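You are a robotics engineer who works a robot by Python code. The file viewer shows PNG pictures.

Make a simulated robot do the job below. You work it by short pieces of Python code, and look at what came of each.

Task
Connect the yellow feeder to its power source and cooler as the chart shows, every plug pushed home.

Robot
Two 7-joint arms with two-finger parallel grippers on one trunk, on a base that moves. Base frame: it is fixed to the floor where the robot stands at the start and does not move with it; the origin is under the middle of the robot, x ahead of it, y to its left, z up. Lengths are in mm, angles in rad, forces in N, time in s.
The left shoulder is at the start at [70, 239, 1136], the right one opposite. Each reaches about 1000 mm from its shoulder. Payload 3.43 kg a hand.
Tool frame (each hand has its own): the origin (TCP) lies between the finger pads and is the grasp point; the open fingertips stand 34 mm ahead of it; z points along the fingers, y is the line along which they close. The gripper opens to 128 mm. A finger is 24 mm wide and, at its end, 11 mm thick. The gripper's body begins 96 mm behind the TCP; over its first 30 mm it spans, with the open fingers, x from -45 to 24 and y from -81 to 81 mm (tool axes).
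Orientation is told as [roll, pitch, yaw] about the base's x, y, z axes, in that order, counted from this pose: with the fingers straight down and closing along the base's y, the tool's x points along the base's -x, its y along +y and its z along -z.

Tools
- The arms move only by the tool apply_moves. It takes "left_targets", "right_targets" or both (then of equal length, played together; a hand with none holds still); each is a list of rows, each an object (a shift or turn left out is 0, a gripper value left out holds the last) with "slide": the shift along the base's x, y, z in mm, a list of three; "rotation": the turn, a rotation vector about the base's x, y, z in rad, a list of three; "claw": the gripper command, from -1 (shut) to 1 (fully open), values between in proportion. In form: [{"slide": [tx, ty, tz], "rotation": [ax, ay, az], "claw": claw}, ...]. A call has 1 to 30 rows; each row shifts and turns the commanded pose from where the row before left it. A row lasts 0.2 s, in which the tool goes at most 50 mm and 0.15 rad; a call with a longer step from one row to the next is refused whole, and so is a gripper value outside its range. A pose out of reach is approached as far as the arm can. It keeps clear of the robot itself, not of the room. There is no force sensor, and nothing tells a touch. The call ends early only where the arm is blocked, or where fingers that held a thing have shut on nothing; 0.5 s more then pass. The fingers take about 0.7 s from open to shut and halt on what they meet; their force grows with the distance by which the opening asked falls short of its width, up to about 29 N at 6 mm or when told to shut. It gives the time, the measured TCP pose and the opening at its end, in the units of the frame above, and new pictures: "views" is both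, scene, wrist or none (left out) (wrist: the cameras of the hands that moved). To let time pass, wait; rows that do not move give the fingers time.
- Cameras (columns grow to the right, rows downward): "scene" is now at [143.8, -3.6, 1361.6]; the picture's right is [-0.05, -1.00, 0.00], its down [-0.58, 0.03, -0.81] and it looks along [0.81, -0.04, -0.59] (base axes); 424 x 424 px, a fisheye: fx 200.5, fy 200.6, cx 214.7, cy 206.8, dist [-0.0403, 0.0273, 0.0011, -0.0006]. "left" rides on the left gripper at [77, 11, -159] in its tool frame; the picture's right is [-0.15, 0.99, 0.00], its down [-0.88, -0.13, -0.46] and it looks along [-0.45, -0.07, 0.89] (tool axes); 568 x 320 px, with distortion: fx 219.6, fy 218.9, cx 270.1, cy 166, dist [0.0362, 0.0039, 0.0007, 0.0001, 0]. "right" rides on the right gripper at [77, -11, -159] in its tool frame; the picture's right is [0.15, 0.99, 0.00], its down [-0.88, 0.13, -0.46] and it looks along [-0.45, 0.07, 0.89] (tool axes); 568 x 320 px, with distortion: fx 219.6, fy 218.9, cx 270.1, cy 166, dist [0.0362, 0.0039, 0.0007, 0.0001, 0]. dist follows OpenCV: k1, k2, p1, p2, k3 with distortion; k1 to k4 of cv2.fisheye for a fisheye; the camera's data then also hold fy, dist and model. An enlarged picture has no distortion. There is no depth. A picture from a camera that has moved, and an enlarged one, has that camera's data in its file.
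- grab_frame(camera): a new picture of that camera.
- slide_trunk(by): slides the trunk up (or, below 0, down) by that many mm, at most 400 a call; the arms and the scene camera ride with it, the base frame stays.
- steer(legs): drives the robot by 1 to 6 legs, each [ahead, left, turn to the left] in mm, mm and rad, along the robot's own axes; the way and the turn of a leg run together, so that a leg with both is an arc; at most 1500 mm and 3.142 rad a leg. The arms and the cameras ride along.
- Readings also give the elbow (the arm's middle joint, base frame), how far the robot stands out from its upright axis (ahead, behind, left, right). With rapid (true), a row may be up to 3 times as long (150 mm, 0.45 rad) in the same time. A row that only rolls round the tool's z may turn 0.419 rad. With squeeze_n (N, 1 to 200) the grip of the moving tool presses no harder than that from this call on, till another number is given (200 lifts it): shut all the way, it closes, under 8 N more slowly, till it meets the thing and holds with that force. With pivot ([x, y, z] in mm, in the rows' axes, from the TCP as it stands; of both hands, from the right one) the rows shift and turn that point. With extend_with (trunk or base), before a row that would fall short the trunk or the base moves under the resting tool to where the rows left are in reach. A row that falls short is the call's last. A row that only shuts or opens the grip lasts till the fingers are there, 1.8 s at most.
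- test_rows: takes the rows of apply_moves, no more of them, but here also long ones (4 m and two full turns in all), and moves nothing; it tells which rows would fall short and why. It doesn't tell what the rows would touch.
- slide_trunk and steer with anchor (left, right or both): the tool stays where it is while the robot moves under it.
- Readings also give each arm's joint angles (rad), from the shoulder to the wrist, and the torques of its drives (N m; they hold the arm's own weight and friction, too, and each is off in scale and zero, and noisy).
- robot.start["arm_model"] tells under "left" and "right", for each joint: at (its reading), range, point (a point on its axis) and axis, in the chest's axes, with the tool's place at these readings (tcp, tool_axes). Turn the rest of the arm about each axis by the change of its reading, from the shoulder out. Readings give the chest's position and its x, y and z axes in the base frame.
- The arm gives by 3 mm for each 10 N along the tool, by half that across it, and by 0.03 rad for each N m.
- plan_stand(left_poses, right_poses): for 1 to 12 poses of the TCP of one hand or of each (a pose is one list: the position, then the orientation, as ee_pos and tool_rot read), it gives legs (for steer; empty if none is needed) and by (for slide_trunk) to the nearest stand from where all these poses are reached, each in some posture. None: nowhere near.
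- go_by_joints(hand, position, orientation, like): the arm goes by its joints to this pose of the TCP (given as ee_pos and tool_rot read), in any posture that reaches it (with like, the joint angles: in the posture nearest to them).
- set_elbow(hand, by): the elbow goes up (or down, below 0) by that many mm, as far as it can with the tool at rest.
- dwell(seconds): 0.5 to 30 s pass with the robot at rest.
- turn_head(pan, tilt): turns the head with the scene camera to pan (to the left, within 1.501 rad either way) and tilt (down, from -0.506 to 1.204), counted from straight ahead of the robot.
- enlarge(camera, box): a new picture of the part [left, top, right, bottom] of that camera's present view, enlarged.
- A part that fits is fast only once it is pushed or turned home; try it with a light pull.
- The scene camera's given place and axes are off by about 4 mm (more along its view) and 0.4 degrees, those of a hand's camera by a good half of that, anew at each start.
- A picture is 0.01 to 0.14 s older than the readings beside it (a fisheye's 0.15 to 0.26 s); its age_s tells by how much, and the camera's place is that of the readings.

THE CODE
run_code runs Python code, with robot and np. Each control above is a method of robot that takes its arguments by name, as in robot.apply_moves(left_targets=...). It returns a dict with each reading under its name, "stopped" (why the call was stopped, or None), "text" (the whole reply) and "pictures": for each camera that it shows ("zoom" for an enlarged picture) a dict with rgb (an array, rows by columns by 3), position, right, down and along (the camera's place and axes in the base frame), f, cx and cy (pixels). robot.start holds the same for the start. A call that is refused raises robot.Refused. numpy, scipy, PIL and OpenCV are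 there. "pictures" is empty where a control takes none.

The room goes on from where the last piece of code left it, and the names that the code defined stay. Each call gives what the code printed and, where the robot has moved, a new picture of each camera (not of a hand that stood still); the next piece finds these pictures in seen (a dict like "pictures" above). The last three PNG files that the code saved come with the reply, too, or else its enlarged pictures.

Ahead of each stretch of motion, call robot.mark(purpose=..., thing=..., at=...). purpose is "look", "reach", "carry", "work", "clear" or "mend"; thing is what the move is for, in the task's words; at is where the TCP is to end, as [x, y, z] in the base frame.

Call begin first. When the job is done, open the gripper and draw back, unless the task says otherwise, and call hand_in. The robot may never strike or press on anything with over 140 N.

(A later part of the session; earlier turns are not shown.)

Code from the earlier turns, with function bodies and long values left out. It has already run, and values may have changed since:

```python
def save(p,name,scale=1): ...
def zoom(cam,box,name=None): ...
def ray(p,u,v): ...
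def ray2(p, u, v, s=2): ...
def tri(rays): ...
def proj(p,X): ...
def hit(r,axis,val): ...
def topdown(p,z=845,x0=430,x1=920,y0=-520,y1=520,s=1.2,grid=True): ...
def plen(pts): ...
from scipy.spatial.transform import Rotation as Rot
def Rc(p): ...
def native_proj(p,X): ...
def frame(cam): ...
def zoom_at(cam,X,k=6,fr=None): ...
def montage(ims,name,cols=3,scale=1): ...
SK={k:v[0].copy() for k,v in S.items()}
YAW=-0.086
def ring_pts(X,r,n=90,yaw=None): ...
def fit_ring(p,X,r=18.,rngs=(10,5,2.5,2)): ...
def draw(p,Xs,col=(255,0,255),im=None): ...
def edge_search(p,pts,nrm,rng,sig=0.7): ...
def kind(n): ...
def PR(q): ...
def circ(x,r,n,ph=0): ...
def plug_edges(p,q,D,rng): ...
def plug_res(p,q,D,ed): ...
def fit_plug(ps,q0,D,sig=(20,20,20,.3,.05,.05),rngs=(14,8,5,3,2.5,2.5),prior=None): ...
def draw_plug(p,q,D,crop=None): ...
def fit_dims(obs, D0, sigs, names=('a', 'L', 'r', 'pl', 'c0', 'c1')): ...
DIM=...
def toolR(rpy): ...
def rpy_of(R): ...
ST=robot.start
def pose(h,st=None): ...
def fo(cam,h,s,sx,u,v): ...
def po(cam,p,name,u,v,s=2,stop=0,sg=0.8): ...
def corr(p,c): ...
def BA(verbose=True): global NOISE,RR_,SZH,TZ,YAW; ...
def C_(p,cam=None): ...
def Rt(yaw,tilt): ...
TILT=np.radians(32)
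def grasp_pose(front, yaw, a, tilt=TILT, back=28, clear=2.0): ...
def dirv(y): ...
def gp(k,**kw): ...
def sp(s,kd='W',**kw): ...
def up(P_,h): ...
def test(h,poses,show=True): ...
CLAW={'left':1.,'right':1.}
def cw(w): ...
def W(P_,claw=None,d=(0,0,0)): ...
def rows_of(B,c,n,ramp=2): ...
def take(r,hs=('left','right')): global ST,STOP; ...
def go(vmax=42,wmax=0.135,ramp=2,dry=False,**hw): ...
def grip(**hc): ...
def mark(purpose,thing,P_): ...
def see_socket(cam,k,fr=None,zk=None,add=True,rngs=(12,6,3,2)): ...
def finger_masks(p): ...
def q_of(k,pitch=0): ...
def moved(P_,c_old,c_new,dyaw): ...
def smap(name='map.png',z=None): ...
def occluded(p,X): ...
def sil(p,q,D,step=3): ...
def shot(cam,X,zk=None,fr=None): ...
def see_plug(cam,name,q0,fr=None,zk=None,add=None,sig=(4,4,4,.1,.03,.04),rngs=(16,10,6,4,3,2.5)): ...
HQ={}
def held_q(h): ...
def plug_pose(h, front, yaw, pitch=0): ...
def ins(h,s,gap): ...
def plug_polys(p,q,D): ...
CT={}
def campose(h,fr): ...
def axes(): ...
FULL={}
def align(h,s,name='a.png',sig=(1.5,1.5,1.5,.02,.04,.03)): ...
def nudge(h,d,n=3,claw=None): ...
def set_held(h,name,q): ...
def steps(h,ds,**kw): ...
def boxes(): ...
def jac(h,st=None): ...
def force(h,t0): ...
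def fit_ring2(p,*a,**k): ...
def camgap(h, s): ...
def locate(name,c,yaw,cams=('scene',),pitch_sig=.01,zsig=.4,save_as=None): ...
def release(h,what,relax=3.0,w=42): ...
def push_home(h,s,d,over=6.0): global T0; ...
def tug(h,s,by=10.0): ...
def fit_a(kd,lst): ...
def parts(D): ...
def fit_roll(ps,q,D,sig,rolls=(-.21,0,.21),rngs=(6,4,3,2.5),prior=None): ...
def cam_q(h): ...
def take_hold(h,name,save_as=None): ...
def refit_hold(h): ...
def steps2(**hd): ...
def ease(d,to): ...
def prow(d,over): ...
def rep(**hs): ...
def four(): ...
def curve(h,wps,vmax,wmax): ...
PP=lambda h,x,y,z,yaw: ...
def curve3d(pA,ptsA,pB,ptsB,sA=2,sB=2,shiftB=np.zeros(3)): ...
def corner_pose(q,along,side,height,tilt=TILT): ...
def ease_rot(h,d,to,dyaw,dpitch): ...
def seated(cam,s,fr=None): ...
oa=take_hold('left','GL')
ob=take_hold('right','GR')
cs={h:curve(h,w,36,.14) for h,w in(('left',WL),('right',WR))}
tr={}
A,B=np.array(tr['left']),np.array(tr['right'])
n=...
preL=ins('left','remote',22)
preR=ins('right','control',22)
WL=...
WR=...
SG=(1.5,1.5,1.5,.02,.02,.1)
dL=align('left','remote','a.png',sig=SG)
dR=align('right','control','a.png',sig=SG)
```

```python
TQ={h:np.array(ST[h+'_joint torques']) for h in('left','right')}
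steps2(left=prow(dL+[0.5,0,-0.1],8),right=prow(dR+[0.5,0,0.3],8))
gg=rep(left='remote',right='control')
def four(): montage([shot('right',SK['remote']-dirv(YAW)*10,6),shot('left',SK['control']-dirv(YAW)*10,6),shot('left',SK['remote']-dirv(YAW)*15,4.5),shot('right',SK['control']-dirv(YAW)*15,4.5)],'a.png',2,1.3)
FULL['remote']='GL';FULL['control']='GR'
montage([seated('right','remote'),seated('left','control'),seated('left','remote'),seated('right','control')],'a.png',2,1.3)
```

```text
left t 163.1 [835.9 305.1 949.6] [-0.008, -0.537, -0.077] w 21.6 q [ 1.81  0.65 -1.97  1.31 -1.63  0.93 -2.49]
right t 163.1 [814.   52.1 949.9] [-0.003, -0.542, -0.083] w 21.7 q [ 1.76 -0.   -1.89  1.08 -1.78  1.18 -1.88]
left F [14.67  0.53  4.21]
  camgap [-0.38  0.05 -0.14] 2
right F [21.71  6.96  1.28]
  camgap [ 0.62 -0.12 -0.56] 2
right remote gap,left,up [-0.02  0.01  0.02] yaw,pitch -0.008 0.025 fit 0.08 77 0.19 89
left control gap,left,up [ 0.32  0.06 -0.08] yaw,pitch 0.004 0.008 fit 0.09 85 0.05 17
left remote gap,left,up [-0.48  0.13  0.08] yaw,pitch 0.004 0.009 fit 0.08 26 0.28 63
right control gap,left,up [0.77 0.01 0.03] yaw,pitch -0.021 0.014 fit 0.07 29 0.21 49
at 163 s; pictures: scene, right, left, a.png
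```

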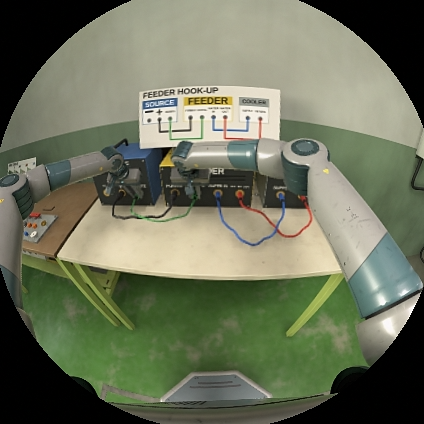

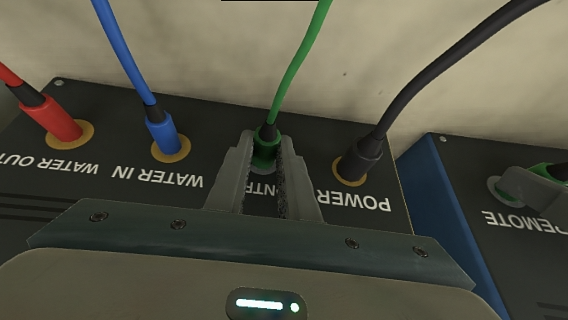

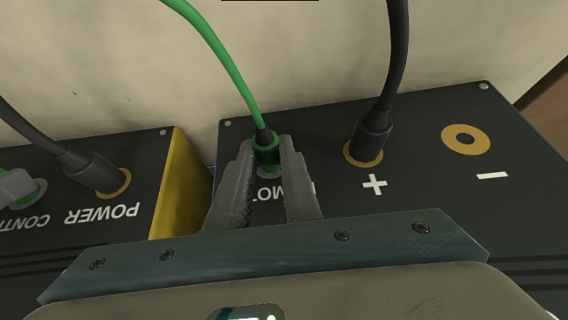

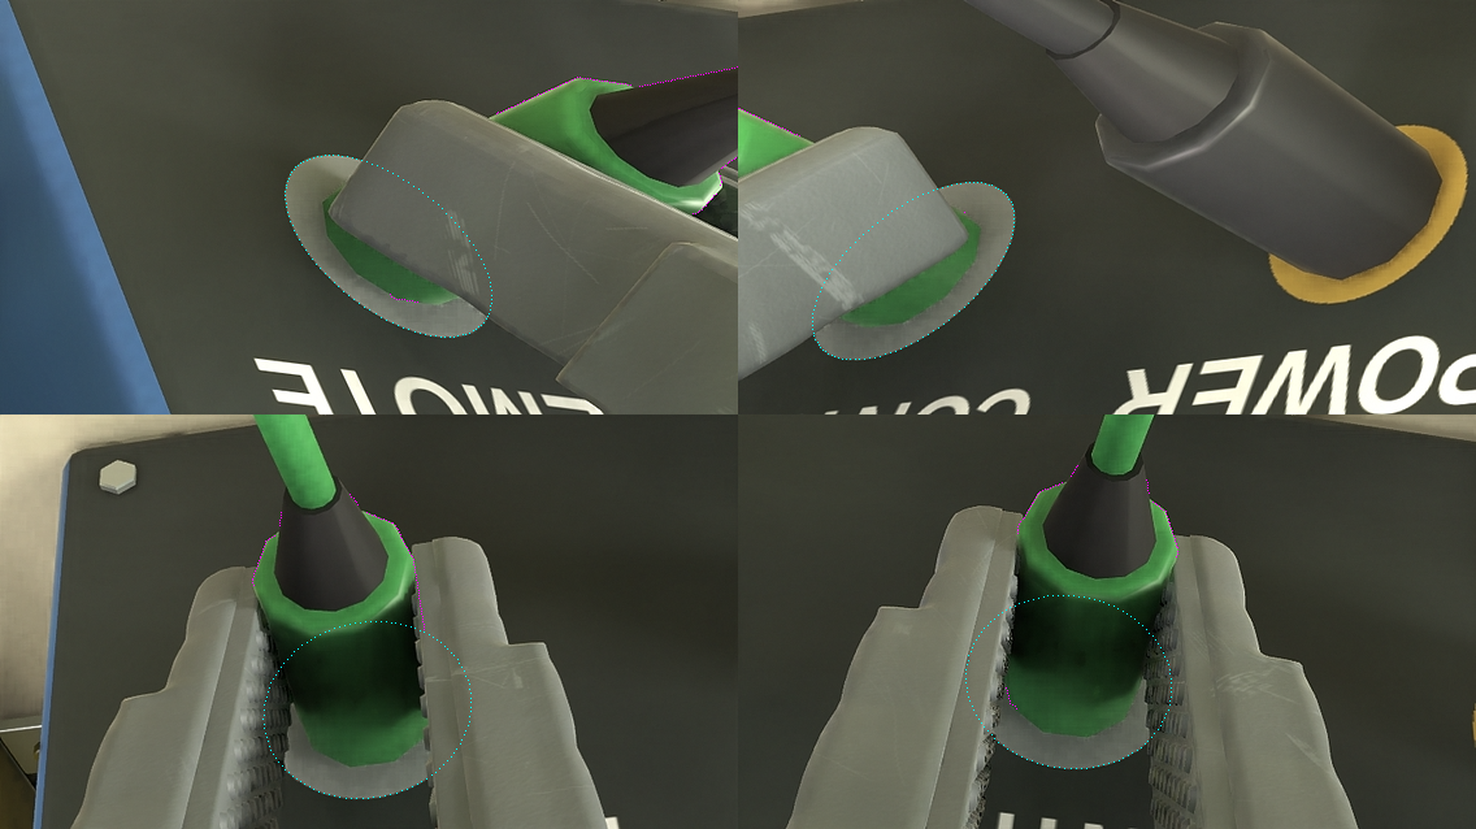

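```python
tr=[[1.5,0,0],[1,0,0],[0,0,0],[-4,0,0],[-5.5,0,0],[-3,0,0],[-1.3,0,0]]
steps2(left=tr,right=tr)
gg=rep(left='remote',right='control')
montage([seated('right','remote'),seated('left','control'),seated('left','remote'),seated('right','control')],'a.png',2,1.3)
def seated_multi(s,pcs):
    D=DIM[kind(FULL[s])];ps=[]
    for pc in pcs:
        X,e,n=fit_ring2(pc,SK[s],18.05,polys=plug_polys(pc,np.r_[SK[s],YAW,0,0],D),sig=1.)
        ps.append({**pc,'position':pc['position']+SK[s]-X})
    q,e2,n2=fit_roll(ps,np.r_[SK[s],YAW,0,0],D,(3,.5,.5,.03,.03),rolls=(-.31,-.15,0,.15),rngs=(8,5,3,2.5))
    print(s,'gap,left,up',axes()@(SK[s]-q[:3]),'yaw,pitch',round(q[3]-YAW,3),round(q[4],3),e2,n2)
VW={s:[] for s in FULL}
for cam,ss in(('left',['plus','power']),('right',['power','win','wout'])):
    for s in ss:VW[s].append(shot(cam,SK[s]-dirv(YAW)*20,4.5))
for s in['plus','power','win','wout']:seated_multi(s,VW[s])
montage([shot('left',SK['plus'],6),shot('right',SK['power'],6),shot('right',SK['win'],6),shot('right',SK['wout'],6)],'b.png',2,1.3)
```

```text
left t 164.8 [834.9 305.  948.9] [-0.009, -0.553, -0.071] w 21.6 q [ 1.82  0.67 -1.97  1.36 -1.67  0.92 -2.44]
right t 164.8 [814.7  51.  948.5] [0.001, -0.561, -0.083] w 21.5 q [ 1.77  0.02 -1.9   1.15 -1.81  1.17 -1.83]
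left F [-3.9  -0.9   3.74]
  camgap [-0.43  0.01  0.1 ] 2
right F [-3.07  0.5   1.79]
  camgap [ 0.48  0.1  -0.39] 2
right remote gap,left,up [-0.06  0.06  0.04] yaw,pitch -0.011 0.004 fit 0.09 74 0.16 88
left control gap,left,up [-0.33 -0.05  0.04] yaw,pitch -0.006 -0.011 fit 0.09 89 0.12 15
left remote gap,left,up [-0.35  0.05  0.04] yaw,pitch 0.004 0.003 fit 0.09 36 0.17 42
right control gap,left,up [ 0.64  0.02 -0.1 ] yaw,pitch -0.009 -0.022 fit 0.08 39 0.41 72
plus gap,left,up [ 0.75 -0.25  0.19] yaw,pitch -0.018 -0.014 0.16 159
power gap,left,up [0.32 0.26 0.12] yaw,pitch 0.018 -0.009 0.13 325
win gap,left,up [0.57 0.31 0.21] yaw,pitch 0.009 -0.001 0.09 140
wout gap,left,up [-0.14  0.52  0.2 ] yaw,pitch 0.0 0.014 0.1 195
at 165 s; pictures: scene, a.png, b.png
```

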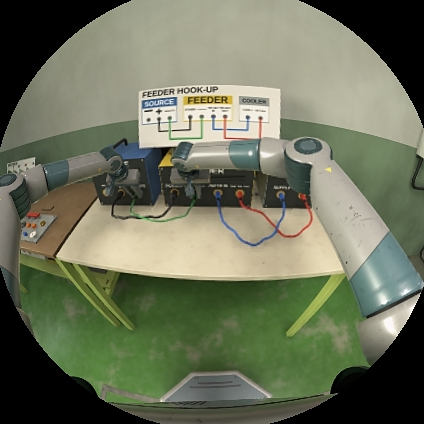

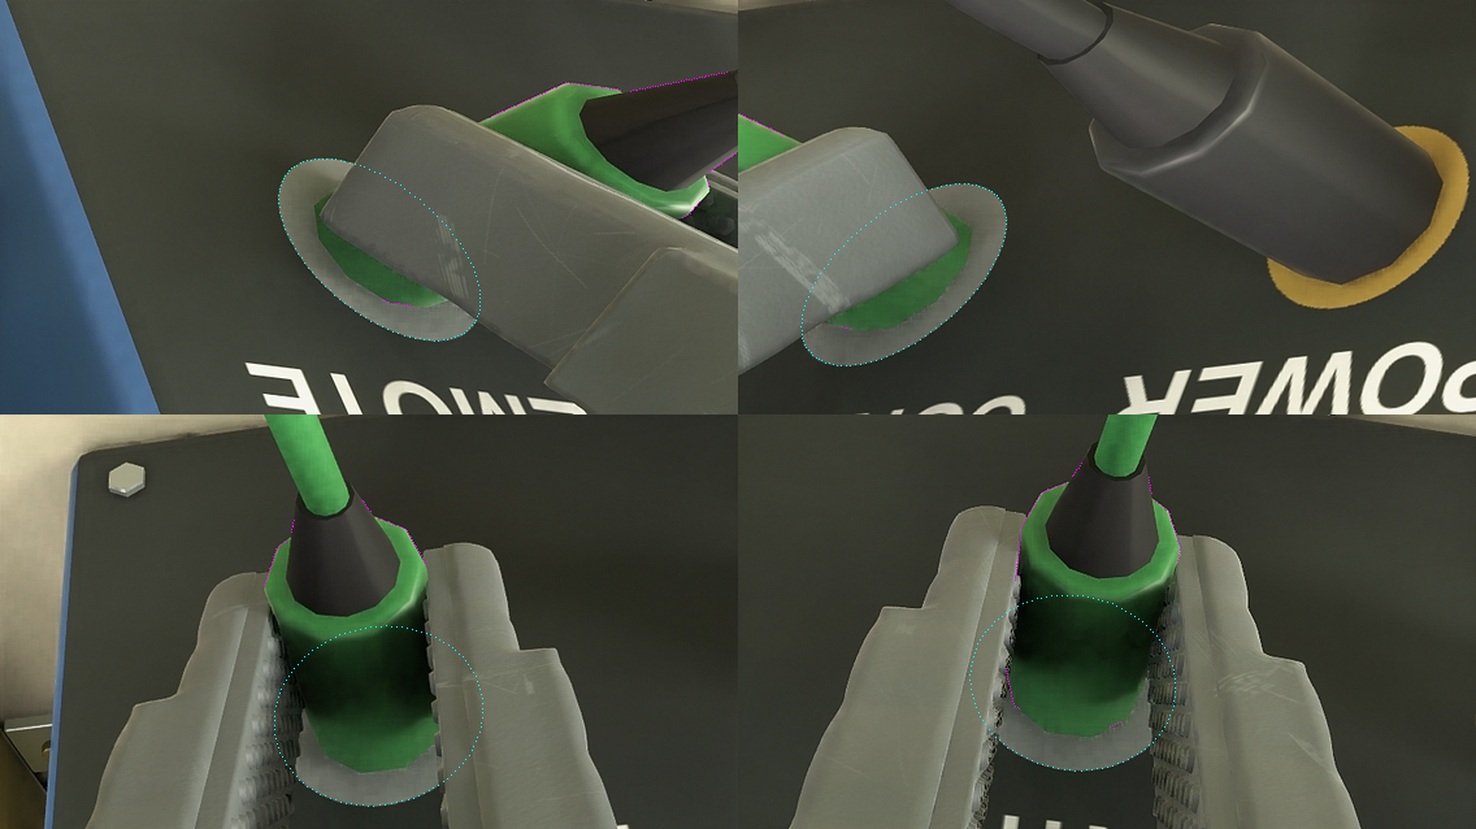

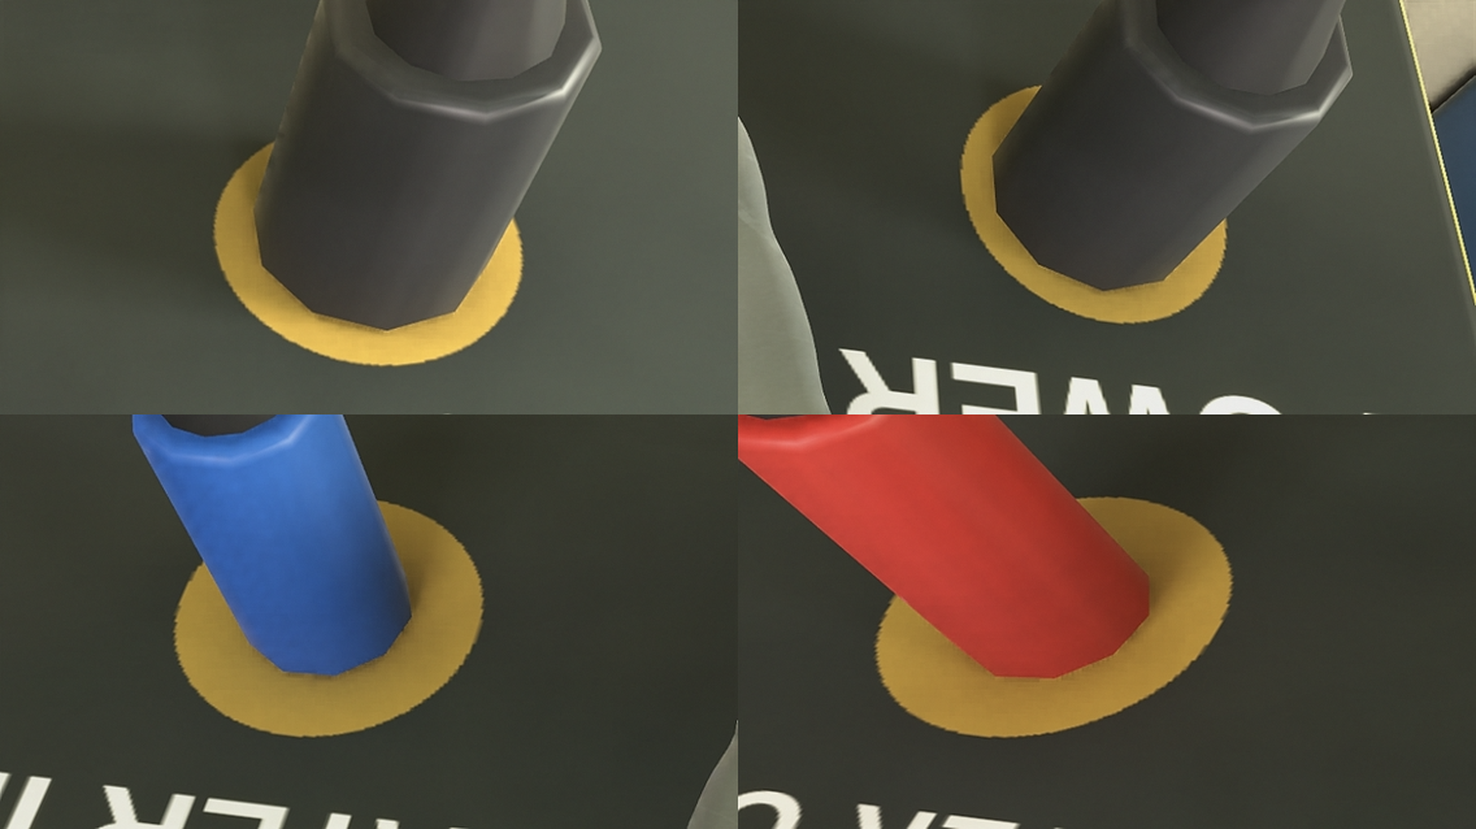

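```python
steps2(left=[[-1.6,0,0]],right=[[-1.6,0,0]])
g2=rep(left='remote',right='control')
assert all(g2[h][0]-gg[h][0]<0.5 for h in g2)
mark('clear','green cable plugs',(np.array([690,-30,1070.]),))
rr=[{'slide':(dirv(YAW)*3).tolist()},{'claw':cw(48)}]
take(robot.apply_moves(left_targets=rr,right_targets=rr));CLAW.update(left=cw(48),right=cw(48))
go(left=[W(pose('left'),None,(-12,1,48)),np.r_[780,305,1070,0,-TILT,-0.08,cw(60)]],right=[W(pose('right'),None,(-14,0,48)),np.r_[700,0,1070,0,-TILT,-0.08,cw(80)]])
for cam,ss in(('left',['plus','remote','power','control']),('right',['plus','remote','power','control','win','wout','supply','return'])):
    fr=frame(cam)
    for s in ss:
        p=shot(cam,SK[s]-dirv(YAW)*20,5,fr)
        if p is not None and not occluded({**p,'boxes':p['boxes'][:-1]},ring_pts(SK[s]-dirv(YAW)*10,14,8)).any():VW[s].append(p)
for s in VW:
    if VW[s]:print(len(VW[s]),end=' ');seated_multi(s,VW[s])
montage(VW['plus']+VW['power'][-2:]+VW['remote'][-1:],'a.png',3)
```

```text
left t 165.3 [834.8 304.9 948.6] [-0.009, -0.557, -0.07] w 21.6 q [ 1.83  0.67 -1.98  1.37 -1.68  0.91 -2.43]
right t 165.3 [814.6  50.9 948.3] [0.003, -0.566, -0.079] w 21.5 q [ 1.77  0.02 -1.9   1.16 -1.81  1.17 -1.82]
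left F [-9.62 -1.35  4.51]
  camgap [-0.51 -0.03 -0.04] 2
right F [-9.5  -1.36  3.01]
  camgap [ 0.42  0.14 -0.3 ] 2
left t 166.5 [833.3 305.1 950.1] [-0.011, -0.559, -0.081] w 47.5 q [ 1.82  0.67 -1.97  1.36 -1.67  0.91 -2.45]
right t 166.5 [812.9  50.6 950.1] [0.002, -0.554, -0.081] w 47.7 q [ 1.77  0.02 -1.89  1.13 -1.8   1.17 -1.84]
left t 168.4 [ 782.   303.8 1068.3] [0.001, -0.56, -0.078] w 58.9 q [ 2.03  0.75 -1.94  1.53 -1.61  1.09 -2.41]
right t 168.4 [ 699.8    2.1 1068.3] [0.002, -0.564, -0.078] w 79.9 q [ 2.02  0.23 -1.83  1.64 -1.72  1.33 -1.63]
  rows 7 err [ 2.  -1.2 -1.7] [0.001, -0.001, 0.002]
  rows 7 err [-0.2  2.1 -1.7] [0.002, -0.005, 0.002]
2 wout gap,left,up [ 0.14  0.2  -0.03] yaw,pitch -0.002 0.015 0.1 282
2 win gap,left,up [0.16 0.26 0.14] yaw,pitch 0.019 -0.016 0.12 217
3 plus gap,left,up [ 0.39 -0.36  0.32] yaw,pitch -0.023 -0.022 0.22 392
4 power gap,left,up [0.3  0.25 0.1 ] yaw,pitch 0.018 -0.009 0.16 507
1 supply gap,left,up [-0.43 -0.01  0.09] yaw,pitch -0.02 -0.01 0.13 120
2 remote gap,left,up [ 0.13  0.   -0.  ] yaw,pitch 0.003 0.002 0.14 209
2 control gap,left,up [0.08 0.02 0.04] yaw,pitch -0.005 -0.008 0.08 206
at 168 s; pictures: scene, right, left, a.png
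```

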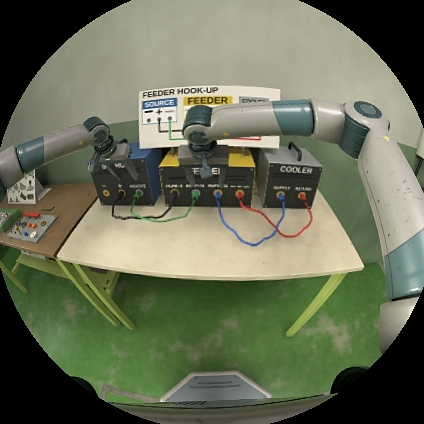

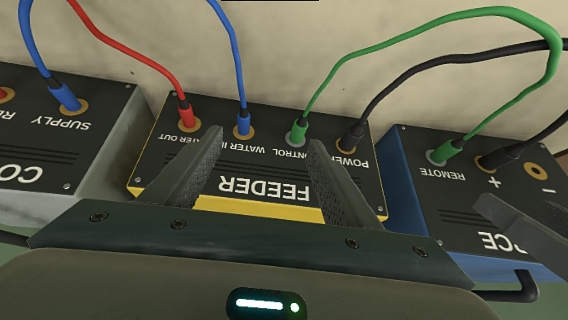

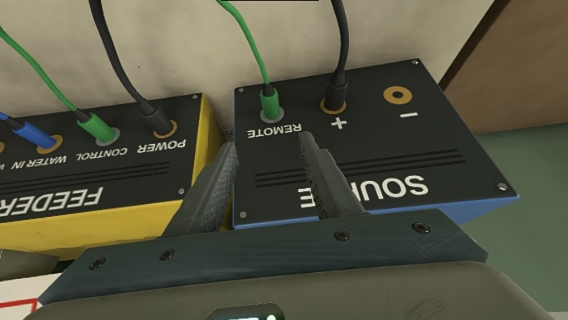

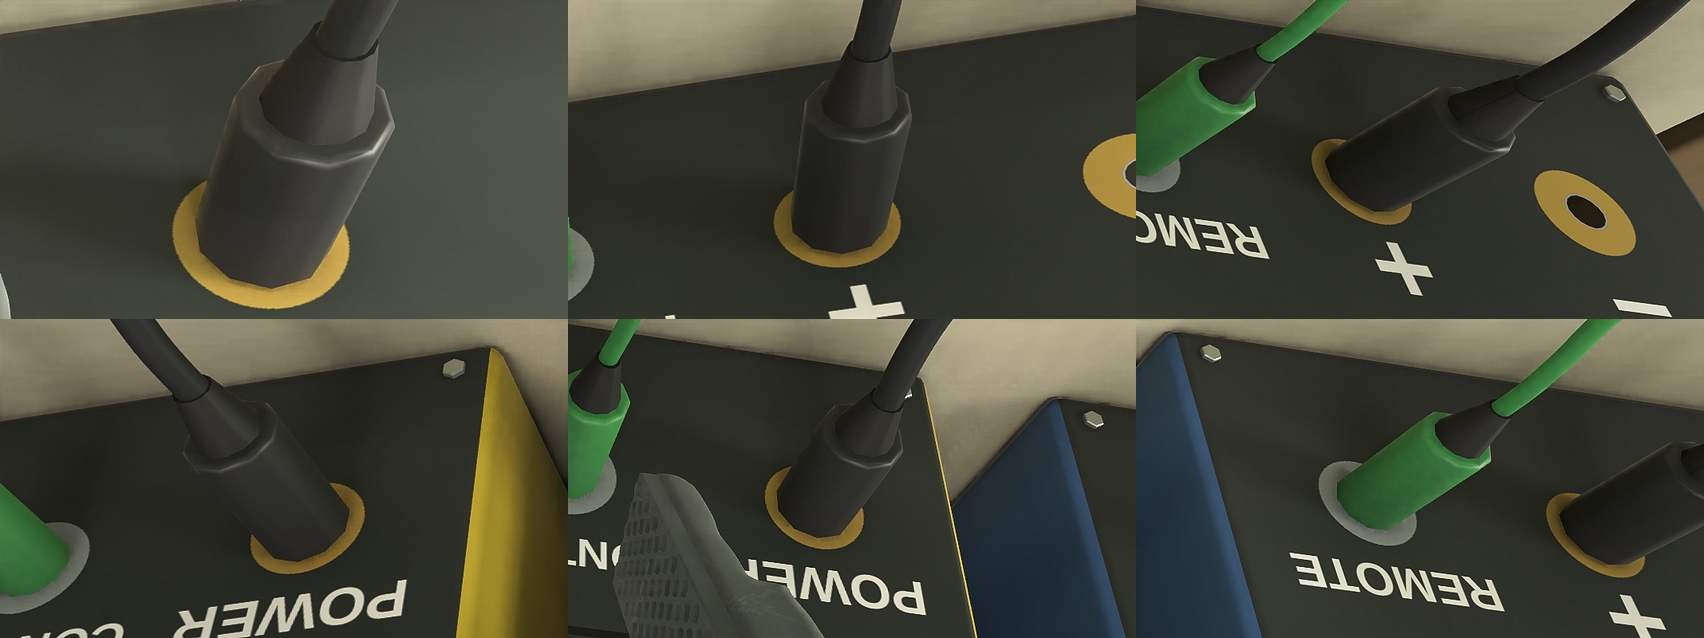

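```python
mark('clear','hands clear of the feeder',(np.array([540,-260,1120.]),))
go(left=[np.r_[560,400,1130,0,-0.4,0,1]],right=[np.r_[500,-340,1120,0,-0.4,0,1]])
save(zoom('scene',[130,80,295,160]),'a.png',2);save(zoom('scene',[90,140,330,260]),'b.png',2.5)
ims=[]
for cam,s in(('right','return'),('right','supply'),('right','wout'),('left','plus'),('left','remote'),('left','power')):
    try:ims.append(seated(cam,s))
    except Exception as ex:print(cam,s,'not visible')
montage(ims,'c.png',3)
```

```text
left t 172.2 [ 561.2  400.  1129.7] [0.004, -0.4, -0.002] w 126.3 q [ 2.36  1.16 -1.94  1.99 -1.44  1.49 -2.34]
right t 172.2 [ 504.  -340.4 1121.2] [0.005, -0.396, -0.009] w 126.9 q [ 2.29  1.15 -1.79  2.22 -1.42  1.55 -2.08]
  rows 12 err [ 1.2  0.  -0.3] [0.004, 0.0, -0.002]
  rows 12 err [ 4.  -0.4  1.2] [0.005, 0.004, -0.009]
right return gap,left,up [-0.36 -0.35  0.04] yaw,pitch -0.03 -0.008 fit 0.04 134 0.17 40
right supply gap,left,up [ 0.26 -0.2  -0.01] yaw,pitch -0.021 0.004 fit 0.06 131 0.12 48
right wout gap,left,up [-0.38 -0.06 -0.02] yaw,pitch -0.003 0.002 fit 0.05 114 0.12 18
left plus gap,left,up [ 1.15 -0.21  0.04] yaw,pitch -0.031 -0.007 fit 0.06 85 0.25 39
left remote gap,left,up [ 0.03 -0.01  0.  ] yaw,pitch 0.005 0.002 fit 0.06 101 0.09 43
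left power not visible
at 172 s; pictures: scene, right, left, a.png, b.png, c.png
```

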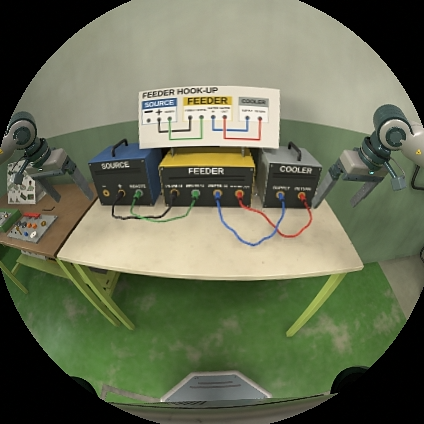

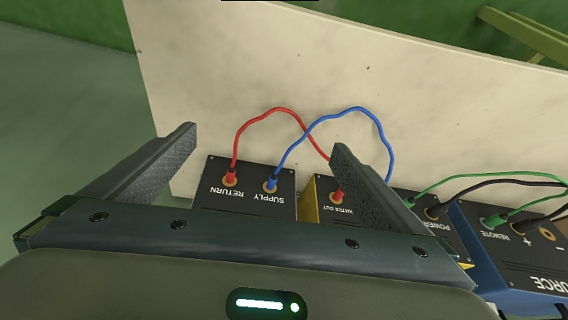

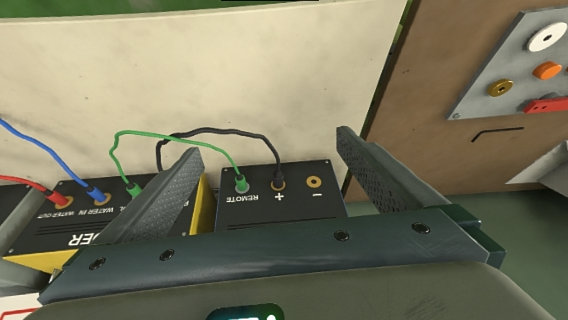

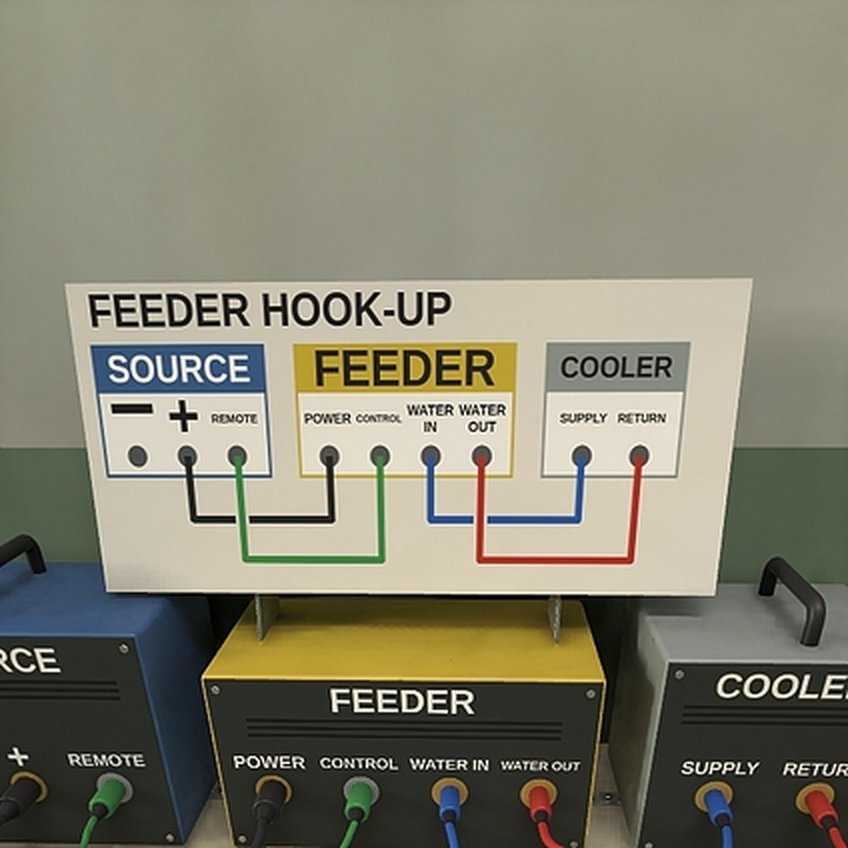

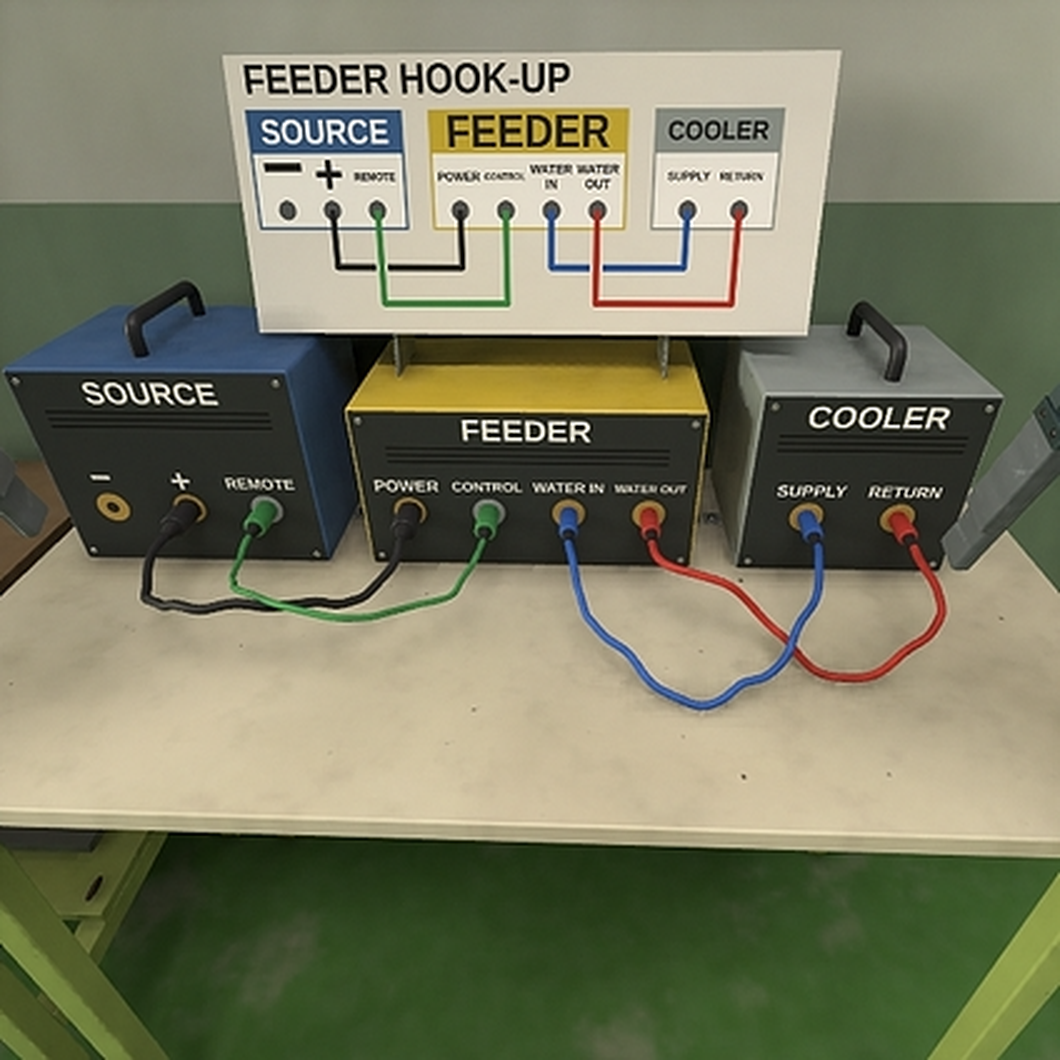

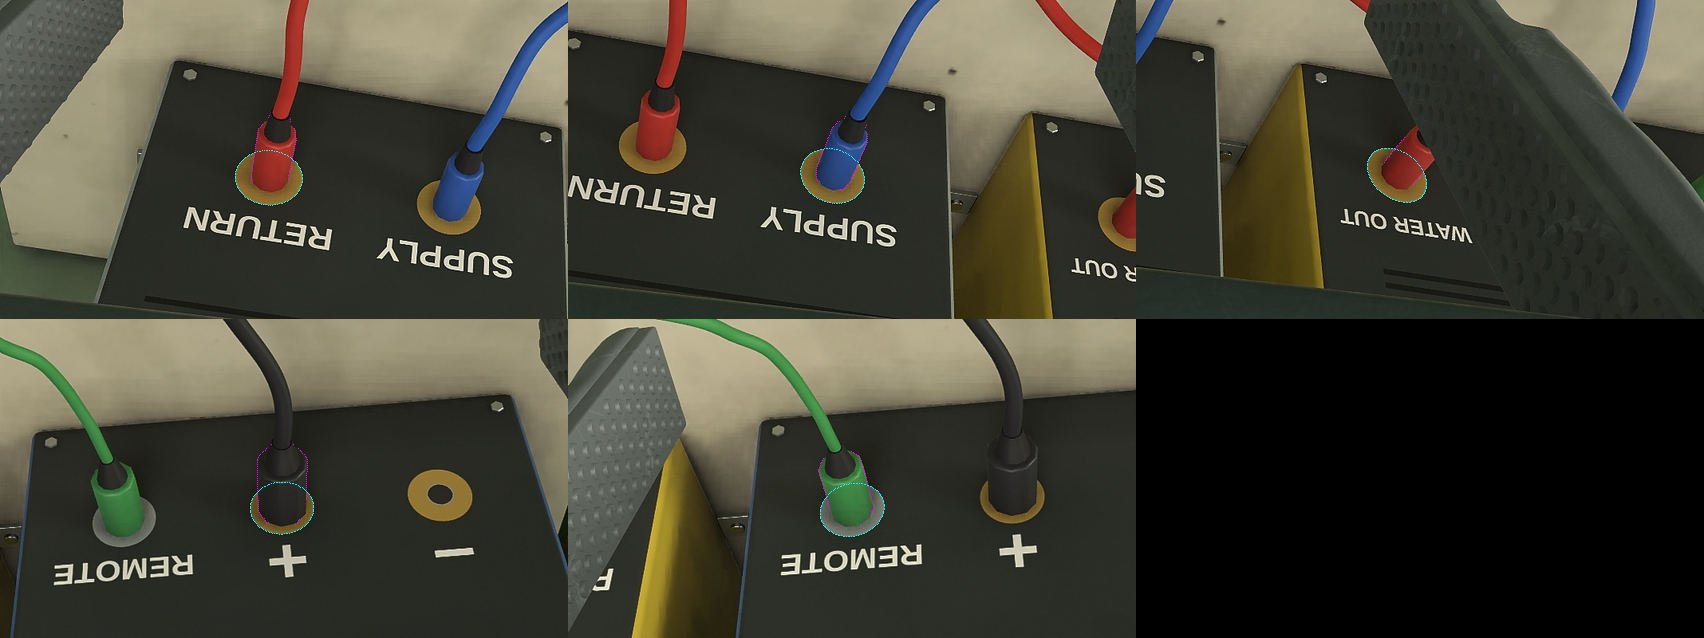

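Request:
hand_in()

```text
Handed in.
```

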